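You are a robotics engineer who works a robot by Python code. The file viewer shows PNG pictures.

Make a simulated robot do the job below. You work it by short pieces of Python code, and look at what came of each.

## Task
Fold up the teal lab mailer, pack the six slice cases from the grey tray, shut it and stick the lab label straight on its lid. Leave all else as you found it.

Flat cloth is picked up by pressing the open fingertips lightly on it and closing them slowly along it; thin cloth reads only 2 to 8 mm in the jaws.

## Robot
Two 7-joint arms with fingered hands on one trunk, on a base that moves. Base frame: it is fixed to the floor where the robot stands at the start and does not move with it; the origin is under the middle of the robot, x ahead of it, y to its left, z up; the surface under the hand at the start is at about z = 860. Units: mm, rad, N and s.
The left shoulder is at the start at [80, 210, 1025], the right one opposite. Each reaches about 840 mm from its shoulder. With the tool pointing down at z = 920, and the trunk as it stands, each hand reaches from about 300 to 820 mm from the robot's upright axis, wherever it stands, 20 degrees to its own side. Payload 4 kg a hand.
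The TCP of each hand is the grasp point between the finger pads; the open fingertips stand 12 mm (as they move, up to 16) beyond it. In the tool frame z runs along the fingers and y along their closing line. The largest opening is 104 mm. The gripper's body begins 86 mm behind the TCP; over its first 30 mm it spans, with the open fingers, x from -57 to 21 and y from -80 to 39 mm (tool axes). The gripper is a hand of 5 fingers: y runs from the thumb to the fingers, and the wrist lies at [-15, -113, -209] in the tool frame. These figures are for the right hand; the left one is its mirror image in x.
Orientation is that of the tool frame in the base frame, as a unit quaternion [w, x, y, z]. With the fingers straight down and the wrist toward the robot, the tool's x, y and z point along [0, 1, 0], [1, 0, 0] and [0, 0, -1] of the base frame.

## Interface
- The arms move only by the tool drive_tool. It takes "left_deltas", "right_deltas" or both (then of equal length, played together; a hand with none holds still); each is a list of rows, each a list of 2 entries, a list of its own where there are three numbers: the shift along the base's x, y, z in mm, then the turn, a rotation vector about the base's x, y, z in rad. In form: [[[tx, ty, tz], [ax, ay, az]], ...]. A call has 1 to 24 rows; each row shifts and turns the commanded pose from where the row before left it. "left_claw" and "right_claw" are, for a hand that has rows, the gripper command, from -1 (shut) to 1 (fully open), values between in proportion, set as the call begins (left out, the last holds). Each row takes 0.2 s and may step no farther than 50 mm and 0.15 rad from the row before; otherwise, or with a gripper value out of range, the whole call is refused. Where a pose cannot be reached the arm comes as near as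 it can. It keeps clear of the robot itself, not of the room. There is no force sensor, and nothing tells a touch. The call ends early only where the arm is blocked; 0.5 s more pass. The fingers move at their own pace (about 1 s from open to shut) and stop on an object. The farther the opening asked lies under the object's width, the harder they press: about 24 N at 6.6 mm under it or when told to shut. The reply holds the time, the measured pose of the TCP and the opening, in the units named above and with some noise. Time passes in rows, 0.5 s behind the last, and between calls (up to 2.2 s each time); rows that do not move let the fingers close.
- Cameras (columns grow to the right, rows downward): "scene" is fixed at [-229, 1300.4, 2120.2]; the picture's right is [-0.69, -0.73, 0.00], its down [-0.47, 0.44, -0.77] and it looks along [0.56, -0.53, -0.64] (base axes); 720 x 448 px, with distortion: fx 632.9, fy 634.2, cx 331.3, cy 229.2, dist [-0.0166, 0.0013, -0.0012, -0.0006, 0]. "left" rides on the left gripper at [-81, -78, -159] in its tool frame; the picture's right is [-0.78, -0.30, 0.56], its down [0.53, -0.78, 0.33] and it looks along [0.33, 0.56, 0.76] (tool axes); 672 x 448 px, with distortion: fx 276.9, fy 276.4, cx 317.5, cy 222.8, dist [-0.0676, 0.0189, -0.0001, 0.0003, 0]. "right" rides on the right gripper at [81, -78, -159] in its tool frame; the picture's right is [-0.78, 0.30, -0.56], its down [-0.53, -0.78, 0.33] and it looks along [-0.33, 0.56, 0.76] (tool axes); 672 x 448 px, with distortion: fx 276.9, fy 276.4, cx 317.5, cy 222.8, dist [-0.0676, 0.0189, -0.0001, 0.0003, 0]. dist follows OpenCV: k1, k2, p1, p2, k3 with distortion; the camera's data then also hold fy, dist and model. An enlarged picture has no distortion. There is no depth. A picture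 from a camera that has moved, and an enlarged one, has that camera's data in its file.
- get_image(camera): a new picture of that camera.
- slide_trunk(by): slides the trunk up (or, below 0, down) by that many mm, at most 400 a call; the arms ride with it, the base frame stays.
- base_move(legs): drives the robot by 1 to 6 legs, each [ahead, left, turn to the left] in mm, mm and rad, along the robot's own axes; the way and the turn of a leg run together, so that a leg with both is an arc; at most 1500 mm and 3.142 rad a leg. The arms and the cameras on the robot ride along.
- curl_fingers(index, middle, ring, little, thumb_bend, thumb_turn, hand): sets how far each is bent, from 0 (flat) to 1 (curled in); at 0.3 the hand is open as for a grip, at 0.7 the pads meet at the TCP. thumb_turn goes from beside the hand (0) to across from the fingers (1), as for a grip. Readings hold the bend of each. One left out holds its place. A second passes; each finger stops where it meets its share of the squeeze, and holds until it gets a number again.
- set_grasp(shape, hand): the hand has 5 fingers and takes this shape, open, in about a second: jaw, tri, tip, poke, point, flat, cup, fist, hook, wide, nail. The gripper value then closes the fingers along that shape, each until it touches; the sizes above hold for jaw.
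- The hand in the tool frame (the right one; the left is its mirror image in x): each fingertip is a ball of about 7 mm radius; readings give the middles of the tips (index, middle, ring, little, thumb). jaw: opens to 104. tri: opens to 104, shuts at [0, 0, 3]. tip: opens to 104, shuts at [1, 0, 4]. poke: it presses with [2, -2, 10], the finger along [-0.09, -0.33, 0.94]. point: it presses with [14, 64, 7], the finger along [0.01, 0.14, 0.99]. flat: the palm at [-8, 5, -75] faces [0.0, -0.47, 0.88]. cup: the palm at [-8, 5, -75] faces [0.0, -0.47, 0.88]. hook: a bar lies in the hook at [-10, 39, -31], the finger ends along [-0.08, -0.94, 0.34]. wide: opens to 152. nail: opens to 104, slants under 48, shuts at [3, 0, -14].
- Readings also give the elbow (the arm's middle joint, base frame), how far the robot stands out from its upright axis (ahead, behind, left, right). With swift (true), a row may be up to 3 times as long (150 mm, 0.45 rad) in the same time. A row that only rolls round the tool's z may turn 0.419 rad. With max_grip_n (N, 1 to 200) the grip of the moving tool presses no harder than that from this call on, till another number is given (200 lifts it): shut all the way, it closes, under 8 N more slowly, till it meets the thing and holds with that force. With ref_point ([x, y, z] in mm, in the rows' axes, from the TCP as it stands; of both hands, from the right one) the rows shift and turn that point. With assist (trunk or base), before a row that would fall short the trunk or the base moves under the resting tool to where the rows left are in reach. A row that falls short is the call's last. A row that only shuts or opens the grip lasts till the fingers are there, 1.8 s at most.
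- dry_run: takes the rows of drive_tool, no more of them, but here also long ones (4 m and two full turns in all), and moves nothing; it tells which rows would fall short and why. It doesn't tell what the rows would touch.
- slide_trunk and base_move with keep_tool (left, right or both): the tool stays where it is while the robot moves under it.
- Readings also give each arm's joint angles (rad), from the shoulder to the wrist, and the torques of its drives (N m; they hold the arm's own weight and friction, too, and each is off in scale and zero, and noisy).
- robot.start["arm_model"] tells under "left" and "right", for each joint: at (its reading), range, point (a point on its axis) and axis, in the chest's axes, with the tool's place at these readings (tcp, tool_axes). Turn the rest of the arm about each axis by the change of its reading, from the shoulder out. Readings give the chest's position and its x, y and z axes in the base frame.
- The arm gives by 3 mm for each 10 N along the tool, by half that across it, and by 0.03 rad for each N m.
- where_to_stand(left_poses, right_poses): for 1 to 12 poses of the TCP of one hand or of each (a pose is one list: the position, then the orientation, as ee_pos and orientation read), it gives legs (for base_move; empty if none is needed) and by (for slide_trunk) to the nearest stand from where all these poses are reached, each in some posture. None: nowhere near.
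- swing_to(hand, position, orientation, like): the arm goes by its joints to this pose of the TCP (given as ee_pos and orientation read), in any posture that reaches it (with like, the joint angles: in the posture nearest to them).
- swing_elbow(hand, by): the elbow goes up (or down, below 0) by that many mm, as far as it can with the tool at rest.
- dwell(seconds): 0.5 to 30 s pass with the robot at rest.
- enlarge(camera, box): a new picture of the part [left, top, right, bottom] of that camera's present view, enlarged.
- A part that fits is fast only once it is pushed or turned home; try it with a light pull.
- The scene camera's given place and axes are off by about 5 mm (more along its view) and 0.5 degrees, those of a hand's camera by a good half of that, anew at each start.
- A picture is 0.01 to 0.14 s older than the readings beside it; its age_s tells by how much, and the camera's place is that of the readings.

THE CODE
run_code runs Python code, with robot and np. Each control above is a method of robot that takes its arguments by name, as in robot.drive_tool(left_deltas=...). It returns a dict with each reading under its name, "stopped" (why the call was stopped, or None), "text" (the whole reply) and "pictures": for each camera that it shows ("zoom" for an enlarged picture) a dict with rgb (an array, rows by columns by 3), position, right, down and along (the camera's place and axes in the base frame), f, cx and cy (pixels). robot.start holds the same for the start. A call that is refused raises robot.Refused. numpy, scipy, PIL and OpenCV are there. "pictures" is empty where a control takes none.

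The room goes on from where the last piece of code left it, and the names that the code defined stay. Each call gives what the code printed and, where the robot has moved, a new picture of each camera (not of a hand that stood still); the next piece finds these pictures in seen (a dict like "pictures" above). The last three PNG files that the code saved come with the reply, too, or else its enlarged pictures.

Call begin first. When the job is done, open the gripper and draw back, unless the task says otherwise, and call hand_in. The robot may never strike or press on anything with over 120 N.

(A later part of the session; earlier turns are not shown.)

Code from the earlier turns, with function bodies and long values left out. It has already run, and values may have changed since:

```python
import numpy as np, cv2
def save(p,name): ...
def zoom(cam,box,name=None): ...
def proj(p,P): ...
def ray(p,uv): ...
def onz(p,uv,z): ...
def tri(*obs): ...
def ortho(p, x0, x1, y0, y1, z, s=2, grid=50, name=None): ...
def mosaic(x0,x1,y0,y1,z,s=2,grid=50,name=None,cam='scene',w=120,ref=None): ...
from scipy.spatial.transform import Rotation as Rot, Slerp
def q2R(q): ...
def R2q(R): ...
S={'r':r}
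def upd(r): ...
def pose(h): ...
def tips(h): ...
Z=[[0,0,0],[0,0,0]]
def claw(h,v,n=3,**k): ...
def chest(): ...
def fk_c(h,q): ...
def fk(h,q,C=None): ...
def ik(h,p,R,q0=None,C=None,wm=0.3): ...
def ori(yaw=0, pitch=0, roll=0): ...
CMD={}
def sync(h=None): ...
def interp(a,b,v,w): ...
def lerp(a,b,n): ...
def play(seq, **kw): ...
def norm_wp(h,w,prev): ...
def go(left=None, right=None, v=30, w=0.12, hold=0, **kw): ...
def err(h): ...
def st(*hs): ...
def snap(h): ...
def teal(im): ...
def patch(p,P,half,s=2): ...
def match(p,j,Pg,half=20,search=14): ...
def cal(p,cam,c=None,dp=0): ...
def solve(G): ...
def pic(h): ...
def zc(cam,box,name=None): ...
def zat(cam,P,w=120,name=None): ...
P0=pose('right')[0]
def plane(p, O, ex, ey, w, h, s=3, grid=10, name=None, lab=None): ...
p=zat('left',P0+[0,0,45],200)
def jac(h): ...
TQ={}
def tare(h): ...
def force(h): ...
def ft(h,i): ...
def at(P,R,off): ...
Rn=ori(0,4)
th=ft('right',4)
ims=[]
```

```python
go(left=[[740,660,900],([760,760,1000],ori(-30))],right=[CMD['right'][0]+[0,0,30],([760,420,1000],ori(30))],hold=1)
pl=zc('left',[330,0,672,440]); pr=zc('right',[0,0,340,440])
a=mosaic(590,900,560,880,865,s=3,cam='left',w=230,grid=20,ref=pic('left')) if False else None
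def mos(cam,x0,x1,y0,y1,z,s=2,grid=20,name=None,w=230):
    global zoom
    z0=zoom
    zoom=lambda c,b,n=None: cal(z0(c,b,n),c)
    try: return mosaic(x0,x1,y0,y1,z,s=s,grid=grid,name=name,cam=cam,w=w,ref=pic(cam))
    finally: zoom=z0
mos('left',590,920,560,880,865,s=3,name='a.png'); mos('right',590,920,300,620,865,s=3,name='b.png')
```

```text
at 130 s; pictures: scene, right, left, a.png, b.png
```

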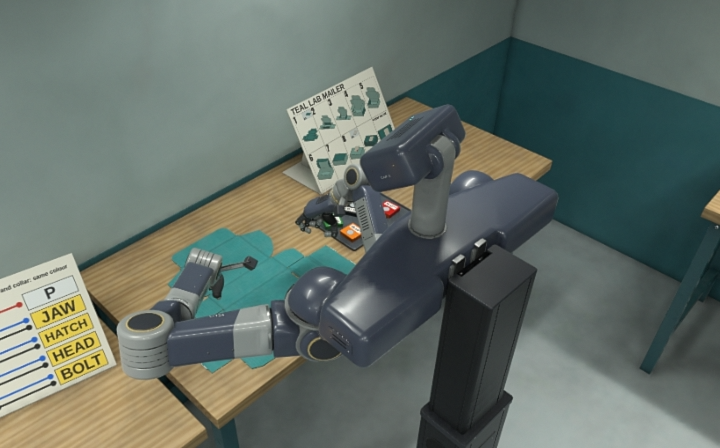

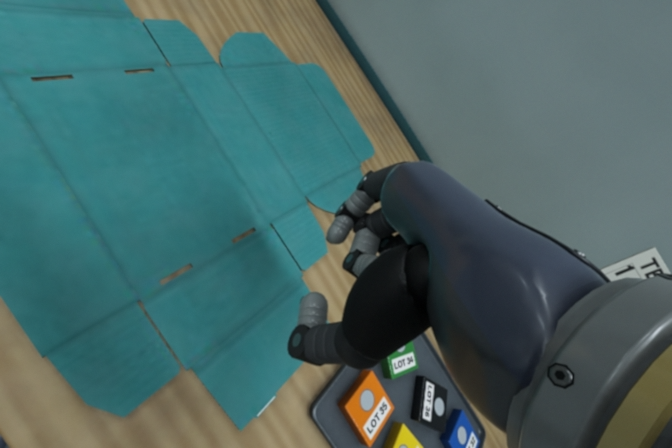

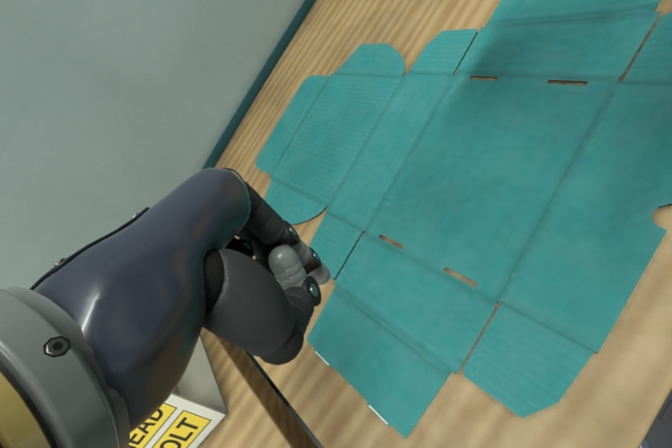

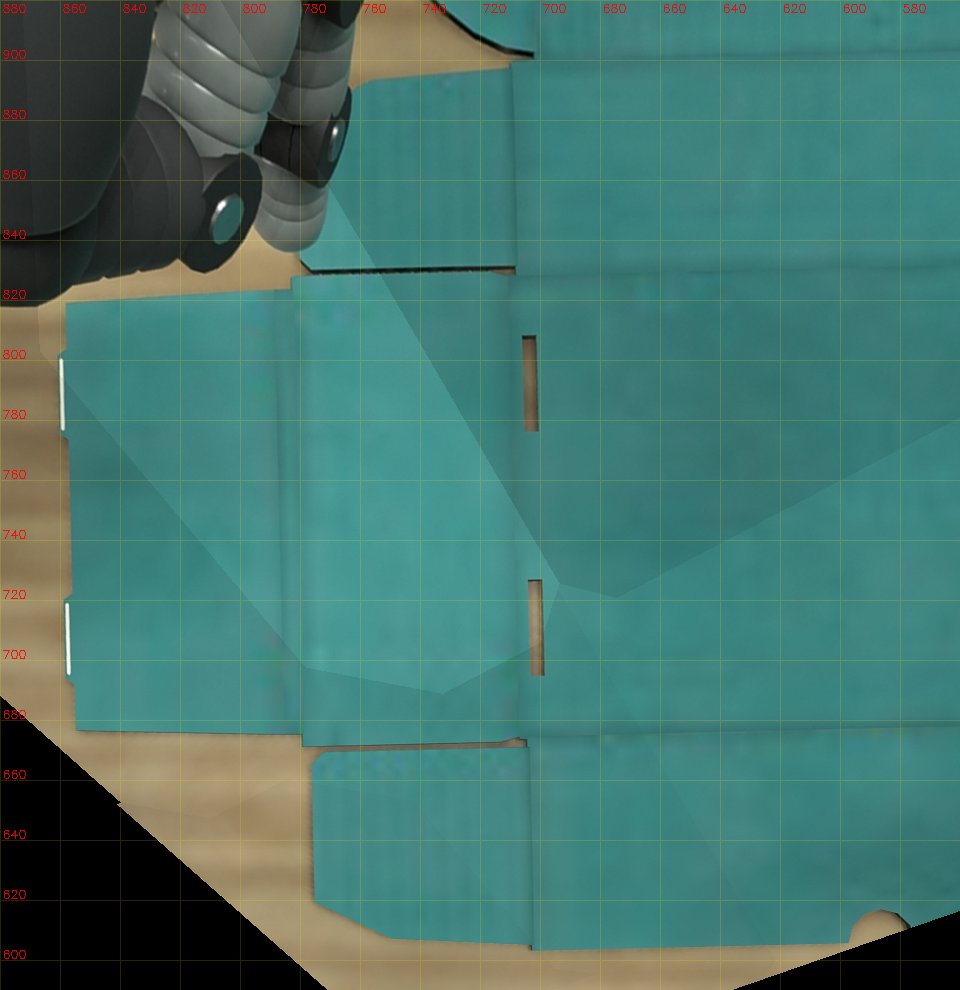

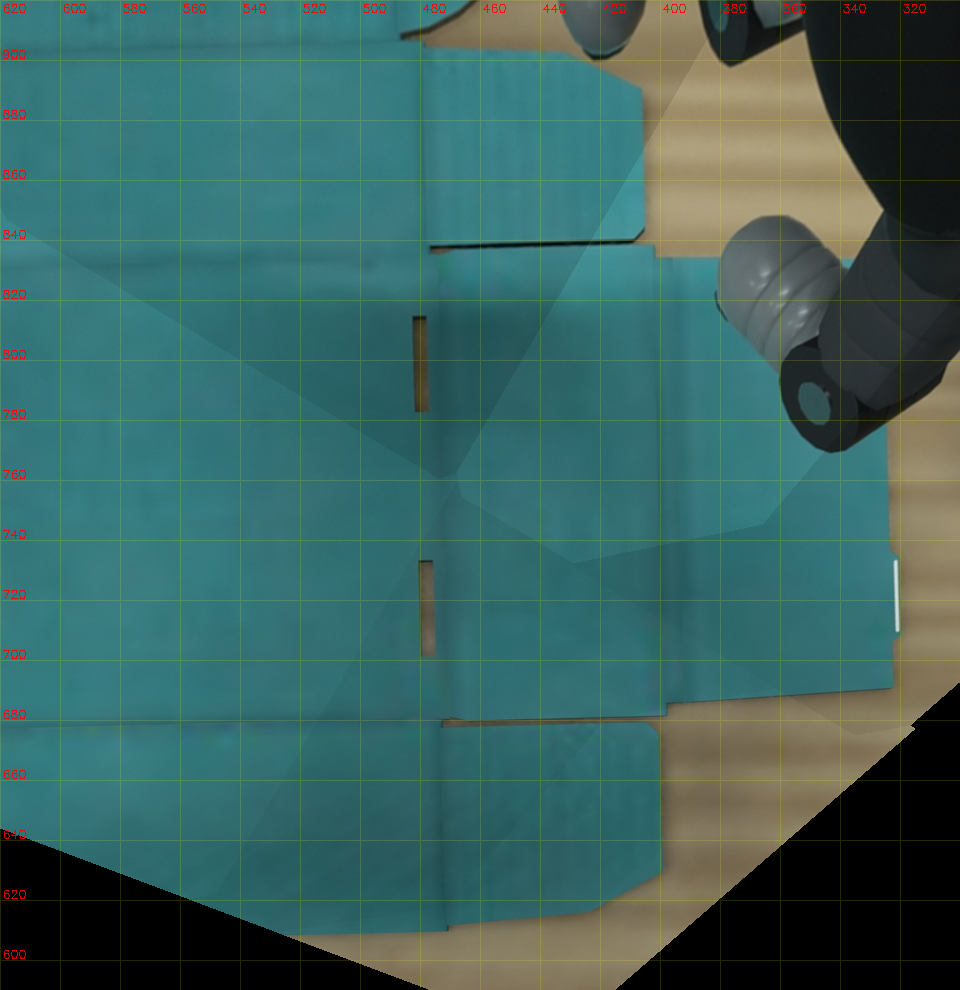

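```python
ZT=863.5; ZB=865
BOX={'c':np.array([754.8,590.7,864.3]),'yaw':1.6}
ANG={k:0. for k in ['F','B','LID','TK','WL','WR','EFL','EFR','EBL','EBR','SL','SR','PL','PR','IL','IR']}
def hinge(T,p,ax,deg):
    R=Rot.from_rotvec(np.array(ax,float)*np.radians(deg)).as_matrix(); p=np.array(p,float)
    H=np.eye(4); H[:3,:3]=R; H[:3,3]=p-R@p; return T@H
def frames(box=None,ang=None):
    box=box or BOX; a=dict(ANG); a.update(ang or {})
    T=np.eye(4); T[:3,:3]=(Rot.from_euler('z',box['yaw'],degrees=True)*Rot.from_euler('xy',box.get('tilt',[0,0]),degrees=True)).as_matrix(); T[:3,3]=box['c']
    F={'base':T}
    F['F']=hinge(T,[-77,0,0],[0,1,0],a['F']); F['B']=hinge(T,[77,0,0],[0,-1,0],a['B'])
    F['LID']=hinge(F['B'],[148,0,0],[0,-1,0],a['LID']); F['TK']=hinge(F['LID'],[297.6,0,0],[0,-1,0],a['TK'])
    for s,n in ((1,'L'),(-1,'R')):
        F['W'+n]=hinge(F['LID'],[0,s*107.7,0],[s,0,0],a['W'+n])
        F['EF'+n]=hinge(F['F'],[0,s*115.5,0],[s,0,0],a['EF'+n]); F['EB'+n]=hinge(F['B'],[0,s*115.5,0],[s,0,0],a['EB'+n])
        F['S'+n]=hinge(T,[0,s*118.5,0],[s,0,0],a['S'+n]); F['P'+n]=hinge(F['S'+n],[0,s*190.5,0],[s,0,0],a['P'+n]); F['I'+n]=hinge(F['P'+n],[0,s*197,0],[s,0,0],a['I'+n])
    return F
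POLY={'base':[[(-77,-118.5),(77,-118.5),(77,118.5),(-77,118.5)]]+[[(u-16,v-2.3),(u+16,v-2.3),(u+16,v+2.3),(u-16,v+2.3)] for u in(-40.7,40.7) for v in (-111.9,111.9)],
 'F':[[(-77,-115.5),(-148,-115.5),(-148,-11),(-140,-8),(-137,0),(-140,8),(-148,11),(-148,115.5),(-77,115.5)]],'B':[[(77,-115.5),(148,-115.5),(148,115.5),(77,115.5)]],
 'LID':[[(148,-107.7),(297.6,-107.7),(297.6,107.7),(148,107.7)]],'TK':[[(297.6,-102.5),(341,-102.5),(356,-96),(362.5,-81),(362.5,81),(356,96),(341,102.5),(297.6,102.5)]]}
for s,n in ((1,'L'),(-1,'R')):
    m=lambda L,k=1:[[(k*u,s*v) for u,v in L]]
    POLY['W'+n]=m([(150,107.7),(152,118),(158,128),(170,141),(190,156),(213,169.3),(269,169.3),(291,107.7)])
    e=[(80,115.5),(80,184),(84,187.5),(131,187.5),(143,164),(146,115.5)]
    POLY['EF'+n]=m(e,-1); POLY['EB'+n]=m(e)
    POLY['S'+n]=m([(-78.5,118.5),(-78.5,190.5),(78.5,190.5),(78.5,118.5)])
    POLY['P'+n]=m([(-74.5,190.5),(-74.5,197),(74.5,197),(74.5,190.5)])
    POLY['I'+n]=m([(-74.5,197),(-71.3,266),(-55,266),(-53,268.5),(-28,268.5),(-26,266),(26,266),(28,268.5),(53,268.5),(55,266),(71.3,266),(74.5,197)])
def pt(k,u,v,w=0,box=None,ang=None): return (frames(box,ang)[k]@np.array([u,v,w,1.]))[:3]
def bp(u,v,w=0): return pt('base',u,v,w)
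def overlay(p,keys=None,box=None,ang=None,name=None,k=1):
    im=cv2.resize(p['rgb'],None,fx=k,fy=k,interpolation=cv2.INTER_CUBIC) if k!=1 else p['rgb'].copy(); F=frames(box,ang)
    for key in keys or POLY:
        for pl in POLY[key]:
            P=np.array([(F[key]@np.array([u,v,0,1.]))[:3] for u,v in pl+[pl[0]]])
            P=np.concatenate([np.linspace(P[i],P[i+1],8) for i in range(len(P)-1)])
            d=P-p['position']; z=d@p['along']; ok=(z>15)&(np.linalg.norm(d,axis=1)<2.2*z)
            uv=(proj(p,P)+0.5)*k-0.5
            for i in range(len(P)-1):
                if ok[i] and ok[i+1]: cv2.line(im,tuple(np.round(uv[i]*16).astype(int)),tuple(np.round(uv[i+1]*16).astype(int)),(255,60,60),1,cv2.LINE_AA,4)
    if name: save(im,name)
    return im
def both(name='a.png',**k): save(np.hstack([overlay(pic('left'),**k),overlay(pic('right'),**k)]),name)
both('b.png')
upd(robot.set_grasp(shape='jaw',hand='left'))
upd(robot.curl_fingers(hand='right',index=1.0)); print(S['r']['right_fingertips'],S['r']['left_fingertips'])
Rn=ori(0,-8); th=ft('right',4)
go(left=[([770,610,920],ori(-90))],right=[at([590,550,920],Rn,th)])
go(left=[[770,610,882]],right=[at([590,550,880],Rn,th)],v=15); tare('left'); tare('right')
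go(left=[[770,610,870]],v=4); print(tips('left'),force('left'))
for z in (874,872,870,868,866):
    go(right=[at([590,550,z],Rn,th)],v=5); print(z,tips('right')[4],ft('right',4),force('right'))
zat('left',[600,550,868],80,'a.png')
```

```text
[[5.6, -1.6, -32.6], [-9.2, -4.3, -47.1], [-24.8, -7.0, -56.5], [-36.1, -9.7, -60.3], [1.9, -26.4, -15.5]] [[-5.5, 55.1, 4.2], [10.9, 57.9, 3.9], [26.7, 60.0, 1.7], [42.7, 54.8, -17.0], [-0.1, -59.0, 2.4]]
[[763.9 552.3 870. ]
 [780.5 548.  871. ]
 [797.  548.6 873.8]
 [812.  552.8 891.4]
 [769.1 666.4 871.4]] [-0.  -0.2 -4.1]
874 [589.  552.7 874.3] [  1.9 -26.4 -15.5] [ 0.2  0.1 -1.1]
872 [589.8 550.8 871.7] [  1.9 -26.4 -15.5] [ 0.2  0.6 -0.6]
870 [587.9 550.3 871.2] [  1.9 -26.4 -15.5] [ 0.7  0.5 -1.8]
868 [588.6 551.4 868.9] [  1.9 -26.4 -15.5] [ 0.7  0.6 -2.3]
866 [589.6 552.5 869.5] [  3.3 -26.1 -16.9] [ 0.8 -0.2 -3.9]
at 141 s; pictures: scene, right, left, b.png, a.png
```

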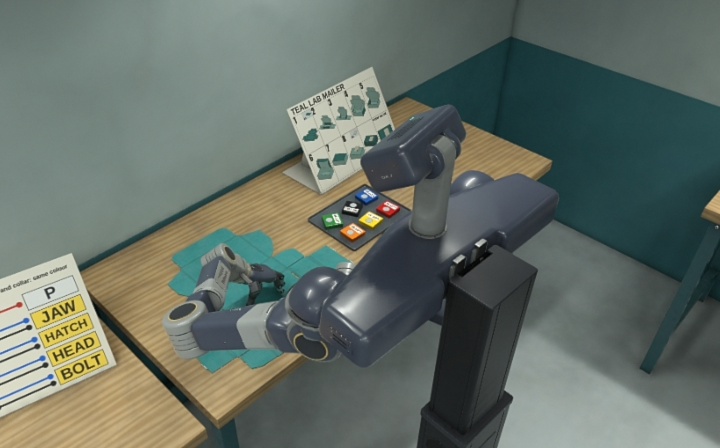

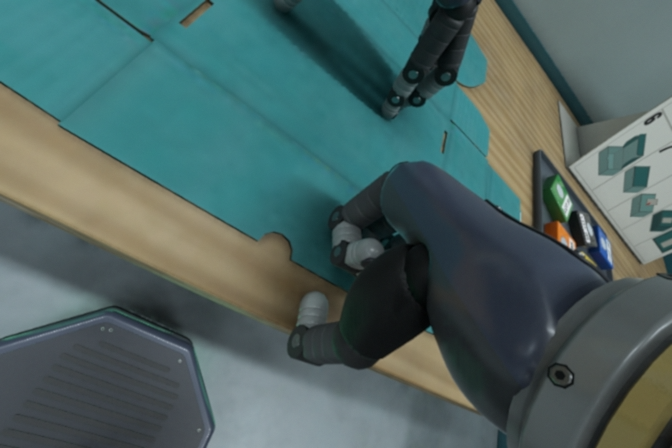

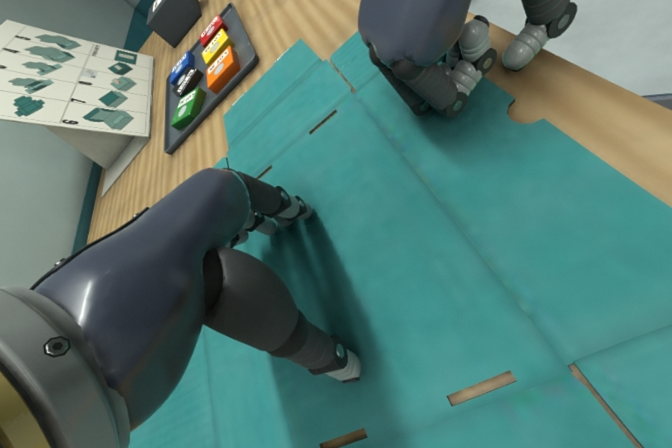

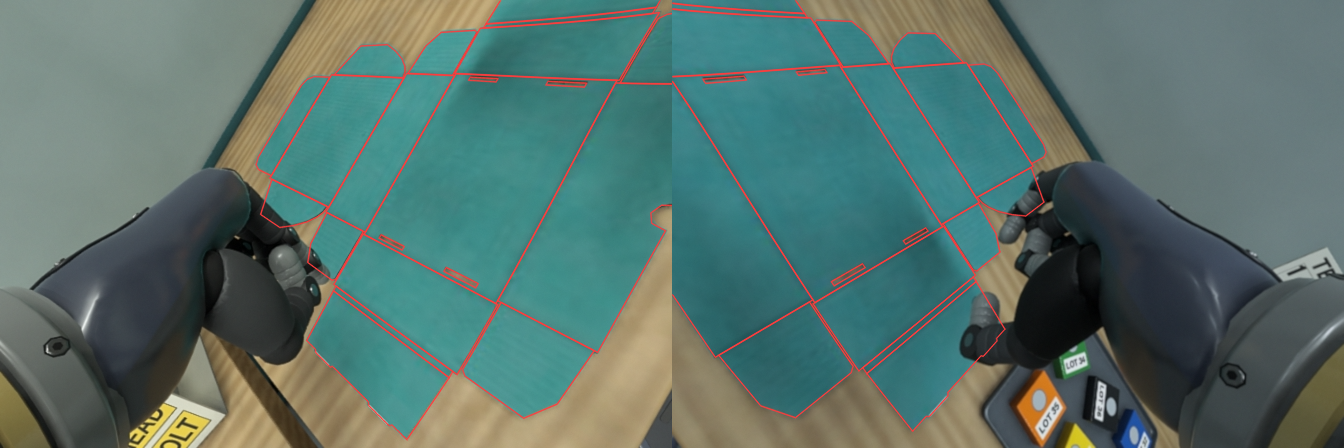

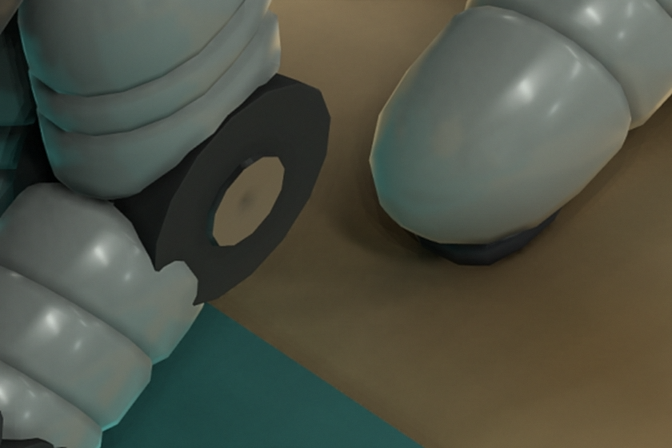

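```python
go(left=[[770,610,867]],v=4); print(force('left'))
ims=[]
for x,z in ((602,866),(606,866),(610,866),(611,873),(613,882)):
    go(right=[at([x,550,z],Rn,th)],v=2); print(x,z,tips('right')[4],ft('right',4),force('right'))
    ims.append(cv2.resize(zat('left',[606,550,870],80)['rgb'],(448,299)))
ims.append(cv2.resize(zat('right',[606,550,870],120)['rgb'],(448,299)))
save(np.vstack([np.hstack(ims[:3]),np.hstack(ims[3:])]),'a.png')
```

```text
[ 0.2 -1.4 -8.7]
602 866 [602.3 551.4 869. ] [  3.3 -26.1 -16.9] [ 1.4  0.7 -4.2]
606 866 [602.5 548.6 868.5] [  1.8 -26.6 -14.7] [ 3.4 -0.1 -4.4]
610 866 [605.1 550.2 868.2] [  2.2 -28.4 -15. ] [ 6.8  1.1 -7.2]
611 873 [606.3 549.9 870.9] [  1.5 -27.8 -14.6] [ 3.2 -0.1  1.7]
613 882 [612.3 549.4 882.7] [  1.5 -27.5 -15.2] [-0.6  0.6  0.4]
at 147 s; pictures: scene, right, a.png
```

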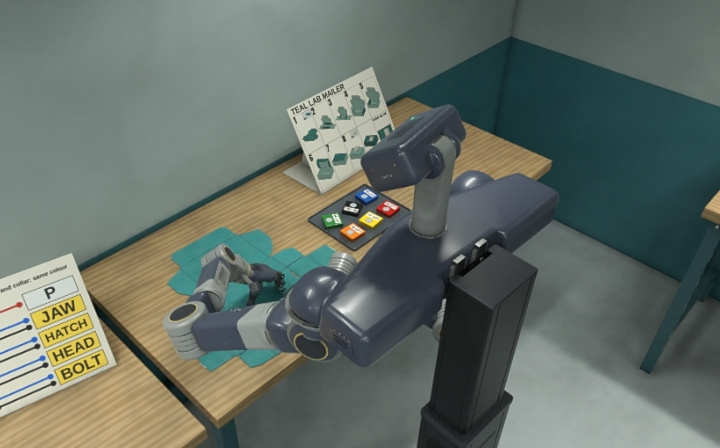

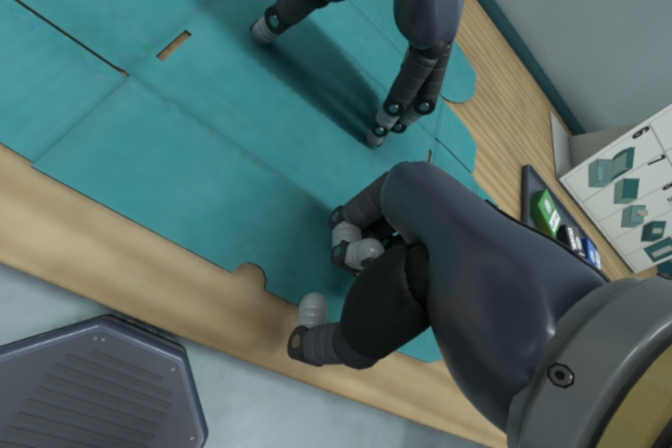

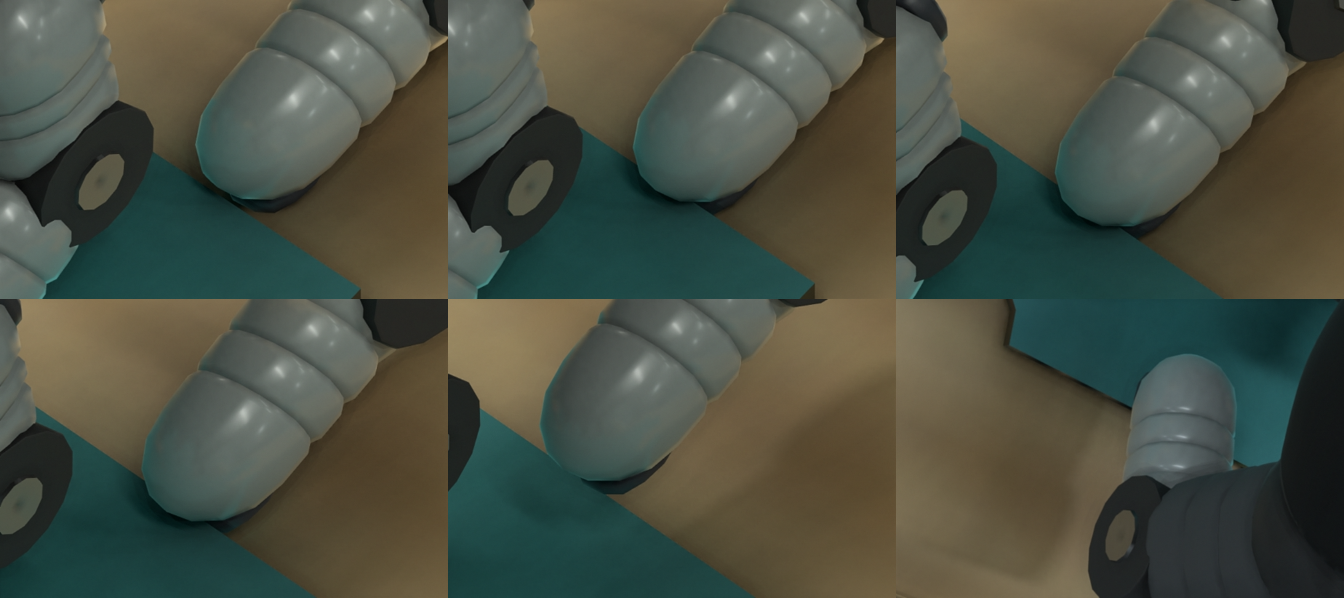

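```python
go(right=[CMD['right'][0]+[0,0,40],([640,380,1000],ori(20))])
go(left=[[770,610,869]],v=4)
go(left=[[720,610,869]],v=10); print(force('left'),tips('left')[[0,4]])
p=pic('right'); ortho(p,520,900,400,900,865,s=2,grid=20,name='a.png')
```

```text
[-2.8  0.  -8.2] [[713.  549.4 871.5]
 [718.4 665.3 870.9]]
at 151 s; pictures: scene, right, left, a.png
```

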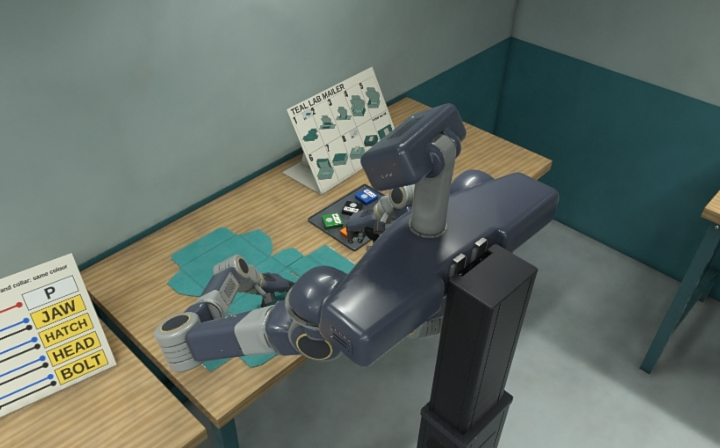

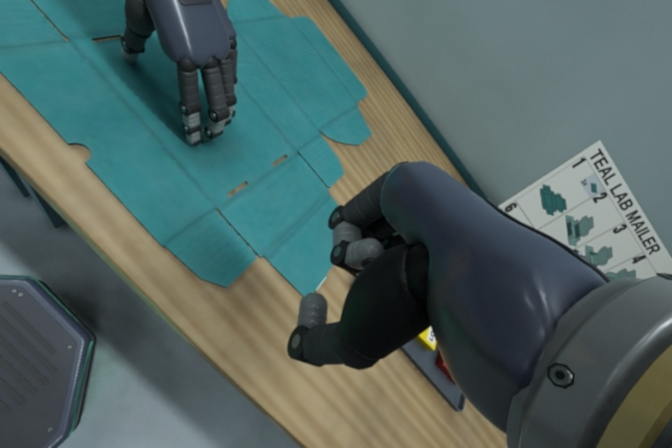

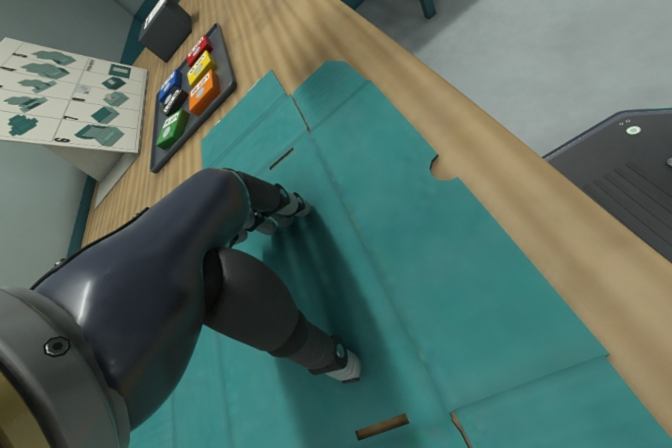

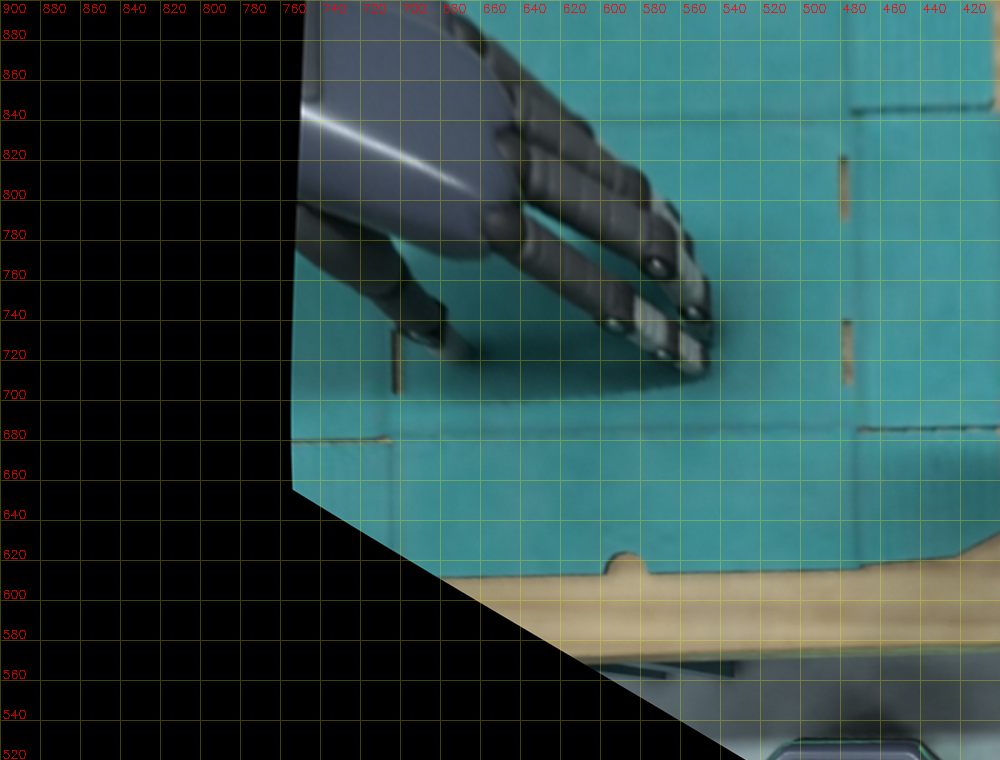

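```python
BOX.update(c=np.array([762.3,590.4,864.3]),yaw=1.3)
go(left=[[720,610,900],([760,780,1000],ori(-20))],right=[([760,400,1000],ori(20))])
upd(robot.base_move(legs=[[-100,0,0]])); print(S['r']['robot x, y, heading'])
def resync(n=4):
    # average the noisy readings over small moves in free air
    sync(); E={'left':[],'right':[]}; ER={'left':[],'right':[]}
    for i in range(n):
        d=np.array([0,0,6*(-1)**i]); go(left=[CMD['left'][0]+d],right=[CMD['right'][0]+d])
        for h in E: E[h].append(err(h)[0]); ER[h].append(err(h)[1])
    for h in E:
        E[h].append(np.zeros(3)); ER[h].append(np.zeros(3))
        CMD[h]=(CMD[h][0]+np.mean(E[h],0),Rot.from_rotvec(np.radians(np.mean(ER[h],0)))*CMD[h][1])
resync()
for h in ('left','right'): upd(robot.set_grasp(shape='nail',hand=h))
upd(robot.drive_tool(left_deltas=[Z]*4,right_deltas=[Z]*4,left_claw=-0.3,right_claw=-0.3))
print(S['r']['left_fingertips'],S['r']['right_fingertips'])
Rn=ori(0,-8); iL=ft('left',0); iR=ft('right',0)
go(left=[at(bp(92,228,50),Rn,iL)],right=[at(bp(92,-228,50),Rn,iR)])
go(left=[at(bp(92,228,14),Rn,iL)],right=[at(bp(92,-228,14),Rn,iR)],v=15); tare('left'); tare('right')
go(left=[at(bp(92,228,4),Rn,iL)],right=[at(bp(92,-228,4),Rn,iR)],v=4)
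for h in ('left','right'): print(tips(h)[[0,4]],force(h))
both()
```

```text
[150.1, 585.5, -0.0]
[[-1.6, 24.7, -14.0], [8.9, -4.0, -47.3], [25.1, -7.1, -55.6], [36.6, -7.3, -61.0], [-1.9, -25.3, -15.3]] [[2.0, 25.1, -14.1], [-9.2, -4.3, -47.1], [-24.4, -6.7, -55.0], [-35.9, -8.8, -62.2], [0.8, -26.1, -15.1]]
[[850.3 819.3 867.9]
 [800.9 819.2 876. ]] [0.1 0.1 0.2]
[[858.7 364.6 867.4]
 [808.1 363.4 875.5]] [-0.1 -0.2 -0. ]
at 170 s; pictures: scene, right, left, a.png
```

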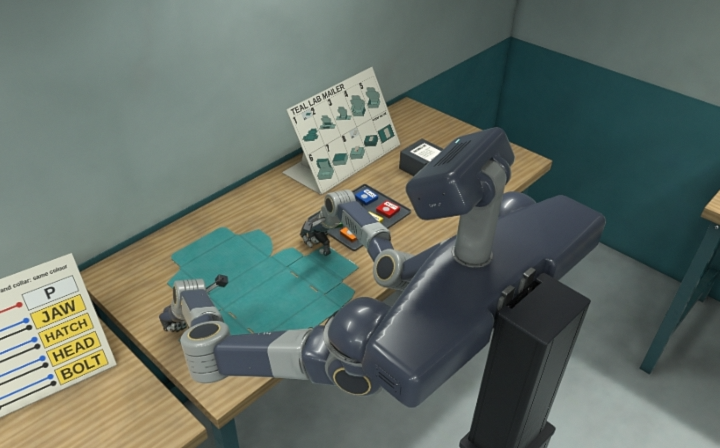

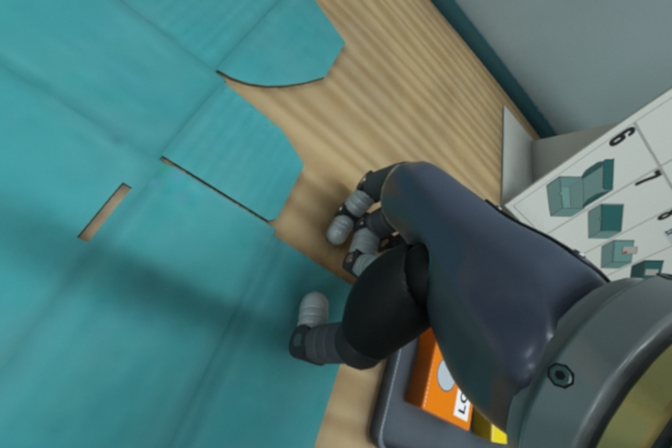

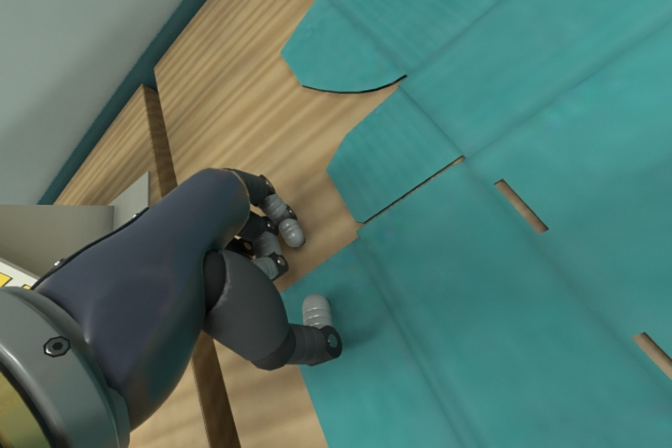

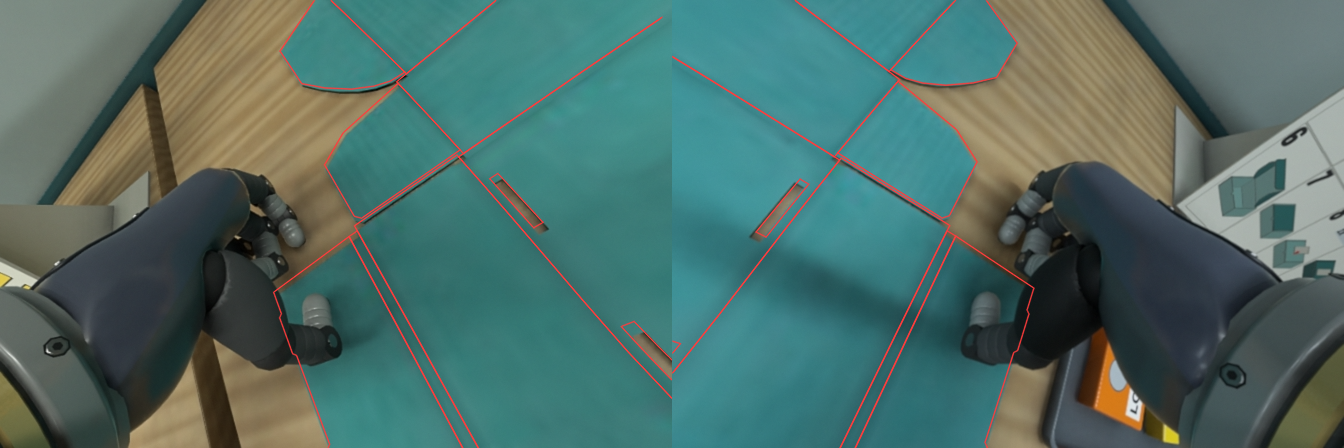

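```python
for w in (2,0,-2):
    go(left=[at(bp(92,228,w),Rn,iL)],right=[at(bp(92,-228,w),Rn,iR)],v=4)
    for h in ('left','right'): print(w,h,tips(h)[0],ft(h,0),force(h),S['r']['chest position'])
pl=pic('left'); pr=pic('right')
print(tri((pl,(522,206)),(pr,(0,0))) if False else '')
save(np.hstack([zat('left',tips('left')[0],120)['rgb'],zat('right',tips('right')[0],120)['rgb']]),'a.png')
```

```text
2 left [849.3 818.5 865.9] [ -1.6  24.7 -14. ] [ 0.4  0.4 -2.1] [153.1, 583.0, 1272.0]
2 right [859.  364.3 866.9] [  2.   25.1 -14.1] [-0.6 -0.7 -2.9] [153.1, 583.0, 1272.0]
0 left [849.1 818.6 865.8] [ -1.6  24.7 -14. ] [ 1.2  0.7 -6. ] [152.3, 584.1, 1271.6]
0 right [858.9 362.9 866.9] [  2.3  24.9 -15.1] [-1.4 -0.9 -4.1] [152.3, 584.1, 1271.6]
-2 left [849.4 818.6 866. ] [ -1.6  24.7 -14. ] [-0.3  0.9 -7.7] [151.8, 582.9, 1272.5]
-2 right [859.3 362.4 866.8] [  1.4  25.6 -14.6] [-0.4 -1.6 -6.6] [151.8, 582.9, 1272.5]
at 172 s; pictures: scene, a.png
```

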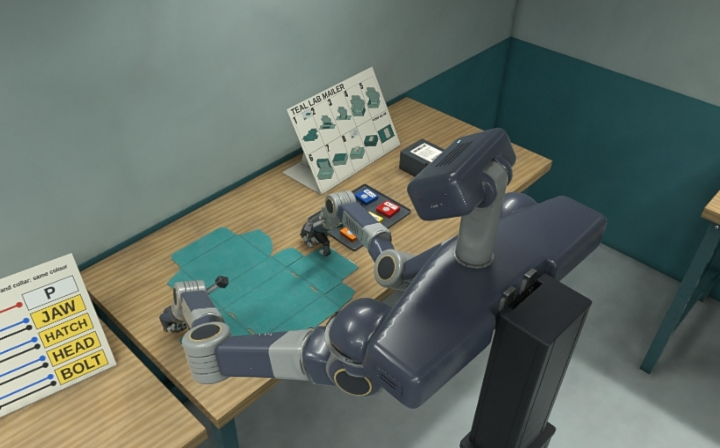

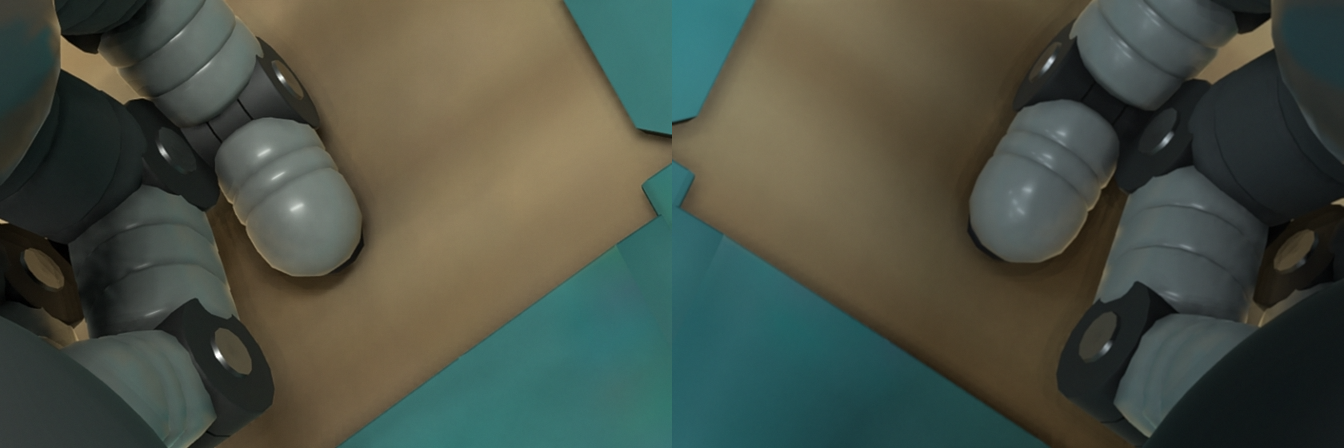

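```python
go(left=[at(bp(92,228,1.5),Rn,iL)],right=[at(bp(92,-228,2),Rn,iR)],v=4)
go(left=[at(bp(40,228,2),Rn,iL)],right=[at(bp(40,-228,2.5),Rn,iR)],v=4)
for h in ('left','right'): print(h,tips(h)[0],ft(h,0),force(h))
```

```text
left [798.9 819.8 866.6] [ -1.6  24.7 -14. ] [-2.2  0.1 -1.1]
right [806.6 363.4 866.9] [  2.3  25.5 -15.4] [-0.1  0.3 -4.9]
at 175 s; pictures: scene, right, left
```

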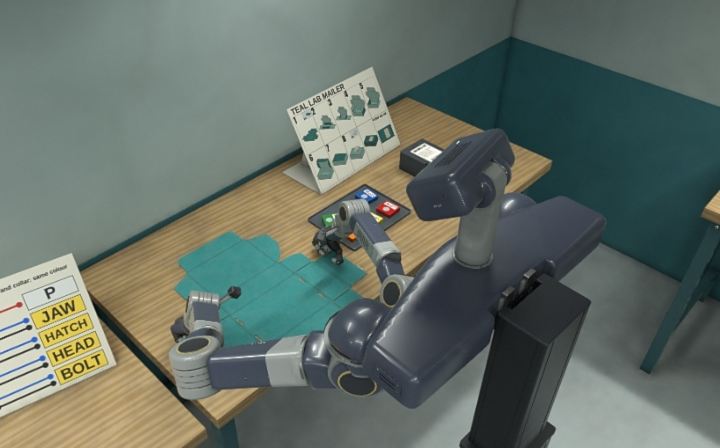

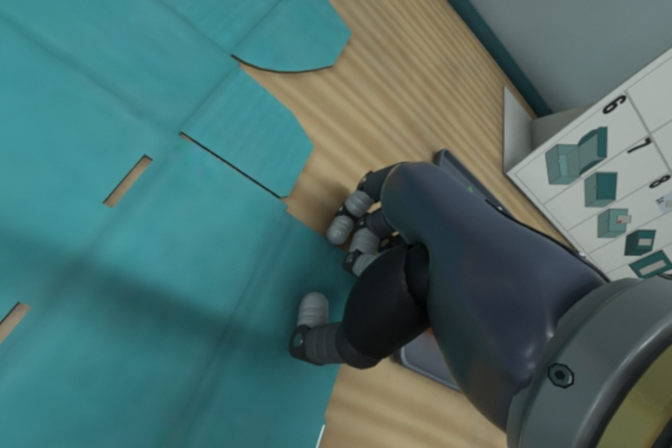

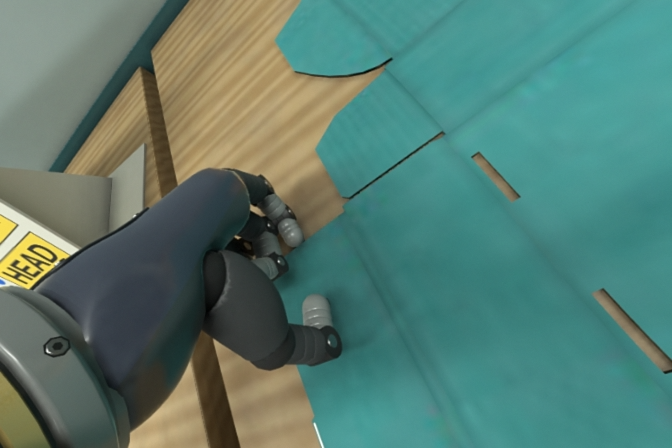

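```python
go(left=[at(bp(-74,228,3),Rn,iL)],right=[at(bp(-74,-228,3.5),Rn,iR)],v=6)
for h in ('left','right'): print(h,tips(h)[0],ft(h,0),force(h))
go(left=[at(bp(-68,228,6),Rn,iL),at(bp(-68,228,40),Rn,iL),([640,770,1020],ori(-25))],right=[at(bp(-68,-228,6),Rn,iR),at(bp(-68,-228,40),Rn,iR),([640,410,1020],ori(25))],v=20,hold=1)
BOX['c']=bp(-150,0,0); BOX['c'][2]=863
both()
save(np.hstack([ortho(pic('left'),450,760,540,880,864,s=2,grid=20),ortho(pic('right'),450,760,300,640,864,s=2,grid=20)]),'b.png')
```

```text
left [683.  816.6 867.7] [ -1.6  24.7 -14. ] [-1.5 -0.9 -3.4]
right [692.6 363.1 867.9] [  2.3  25.5 -15.4] [ 0.2 -0.6 -8.3]
at 183 s; pictures: scene, right, left, a.png, b.png
```

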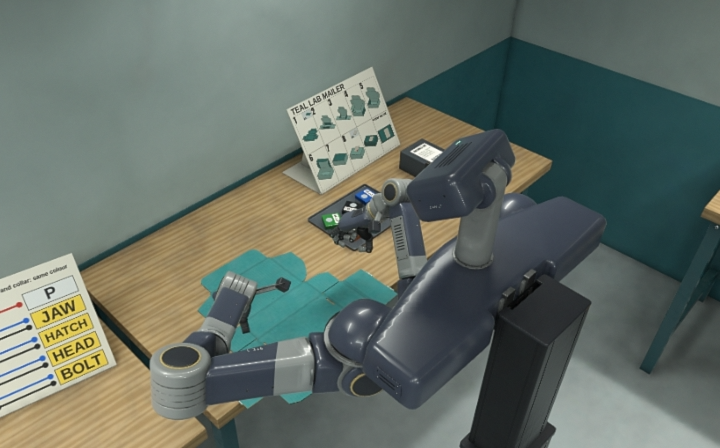

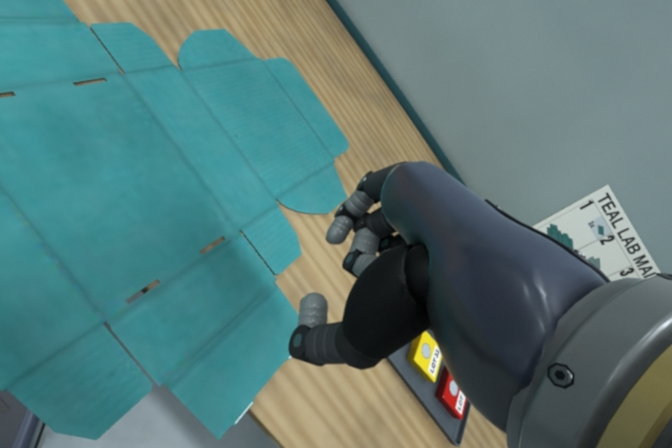

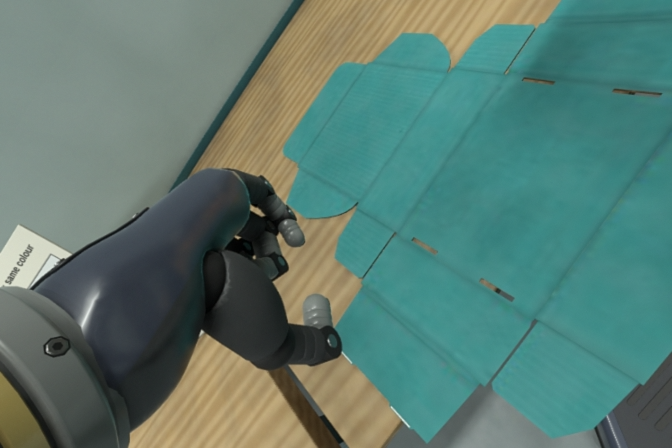

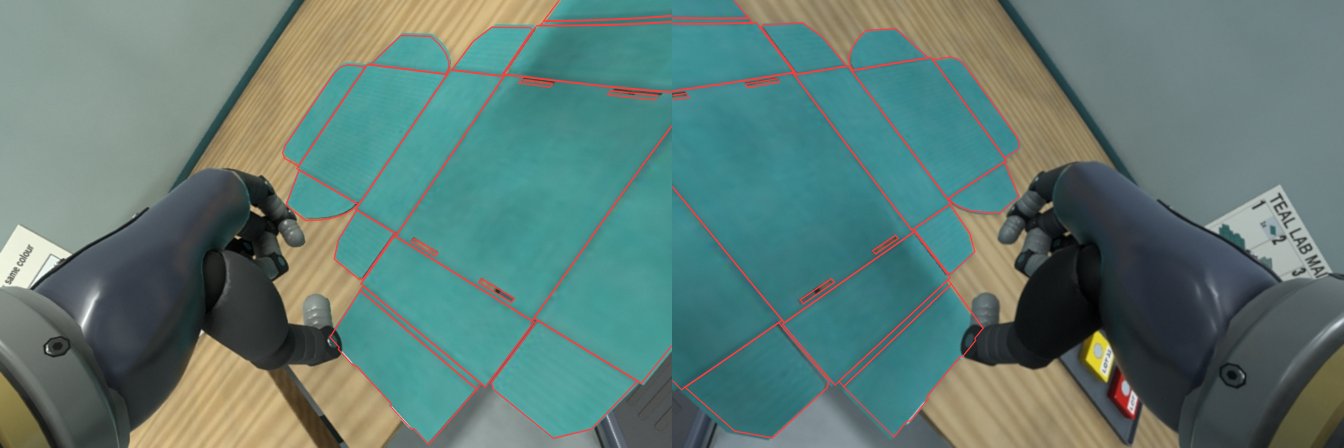

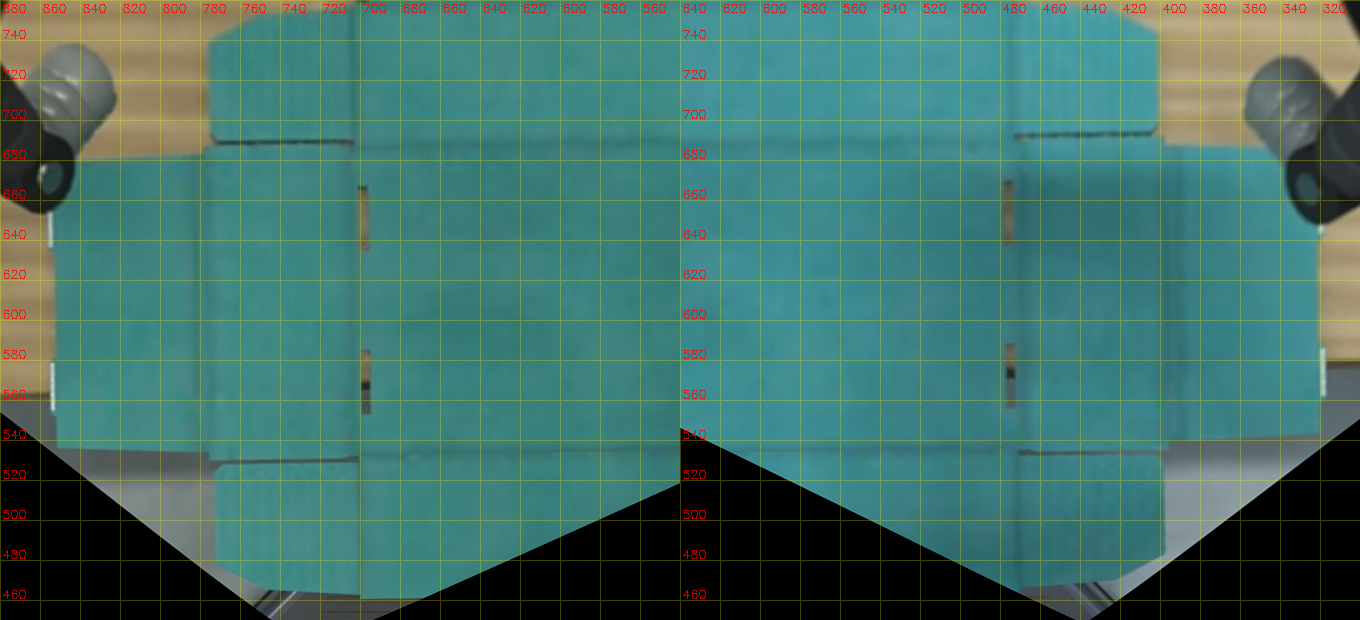

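```python
BOX.update(c=np.array([611.5,586.6,863.3]),yaw=0.8)
go(left=[([700,770,1020],ori(-40))],right=[([660,410,1020],ori(10))])
upd(robot.base_move(legs=[[-70,0,0]])); print(S['r']['robot x, y, heading']); resync(2)
upd(robot.set_grasp(shape='jaw',hand='left'))
def bo(yaw=0,pitch=0,roll=0): return ori(yaw+BOX['yaw'],pitch,roll)
def press(h,F=5,zmin=850,step=1.5,dirn=(0,0,-1),maxd=25):
    tare(h); d=np.array(dirn,float); n=0
    while n*step<maxd:
        go(**{h:[CMD[h][0]+d*step]},v=5); n+=1; f=force(h)
        if f@d>F: break
    print(h,'press',n*step,'cmd',CMD[h][0],'F',f,'tips z',tips(h)[:,2]); return f
th=ft('right',4)
def fwall(theta,r=58,v=-45,off=8,pitch=None):
    pitch=np.interp(theta,[0,60],[35,0]) if pitch is None else pitch
    return at(pt('F',-77-r,v,-off,ang={'F':theta}),bo(0,pitch),th)
go(left=[(bp(40,35,70),bo(-90))],right=[at(bp(-175,-45,60),bo(0,35),th)])
go(left=[bp(40,35,16)],right=[at(bp(-175,-45,-12),bo(0,35),th)],v=20)
press('left',6)
go(right=[fwall(0,off=12)],v=10)
st(); print(tips('right')[[0,4]])
```

```text
[75.4, 586.0, 0.001]
left press 9.0 cmd [651.  622.2 870.3] F [-0.  -1.5 -6.6] tips z [870.  870.3 873.7 892.1 869.9]
left pos [652.6 621.8 872.8] err [ 1.6 -0.4  2.5] [-0.8 -0.1  0. ] w 103.0 q [ 0.3  1.2 -1.6  0.8  2.  -1.  -1.3]
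right pos [507.7 538.8 854.3] err [ 1.   0.1 -0.3] [ 0.1 -0.1 -0. ] w 35.6 q [-1.3 -0.3  0.3  1.7 -1.2 -0.9  1.5]
[[520.3 540.9 879.9]
 [478.2 539.8 850.9]]
at 197 s; pictures: scene, right, left
```

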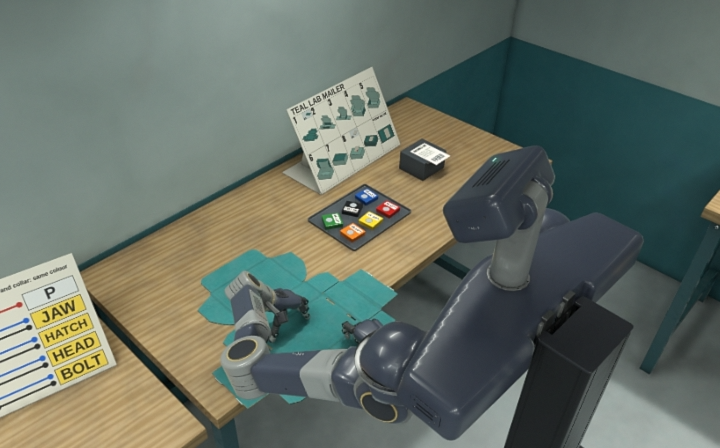

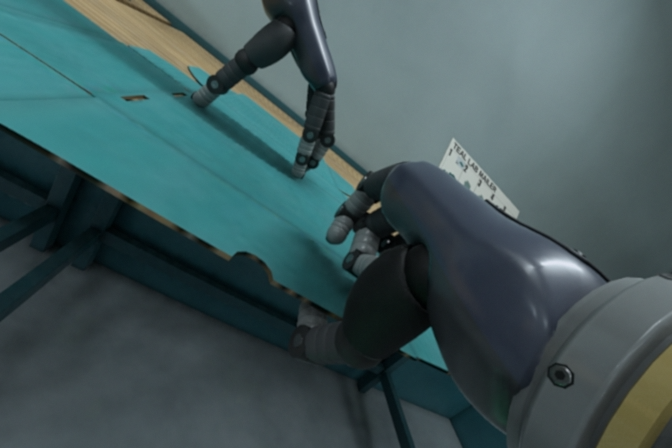

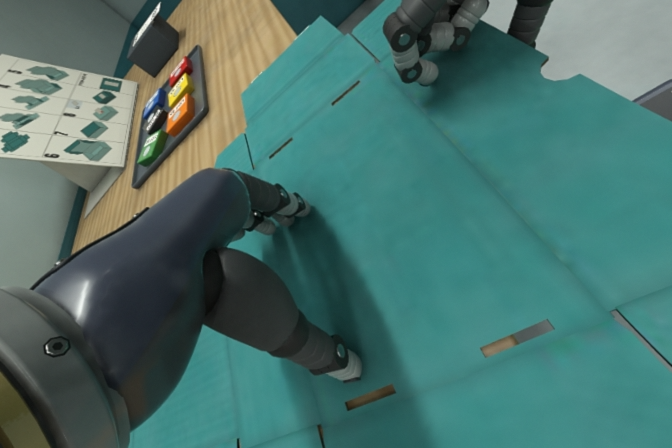

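```python
tare('right')
for t in (15,30,45):
    go(right=[fwall(a) for a in np.arange(t-10,t+1,5)],v=8); print(t,force('right'),force('left'),ft('right',4))
both(ang={'F':45})
```

```text
15 [-0.7  1.5  2.4] [-0.3 -1.2 -7.8] [  0.8 -27.9 -14.3]
30 [1.3 2.5 2.1] [ -0.7  -1.4 -10.9] [  1.  -26.3 -14.7]
45 [6.  4.3 1.9] [ -2.   -1.5 -13.2] [  0.8 -27.2 -15.3]
at 200 s; pictures: scene, right, left, a.png
```

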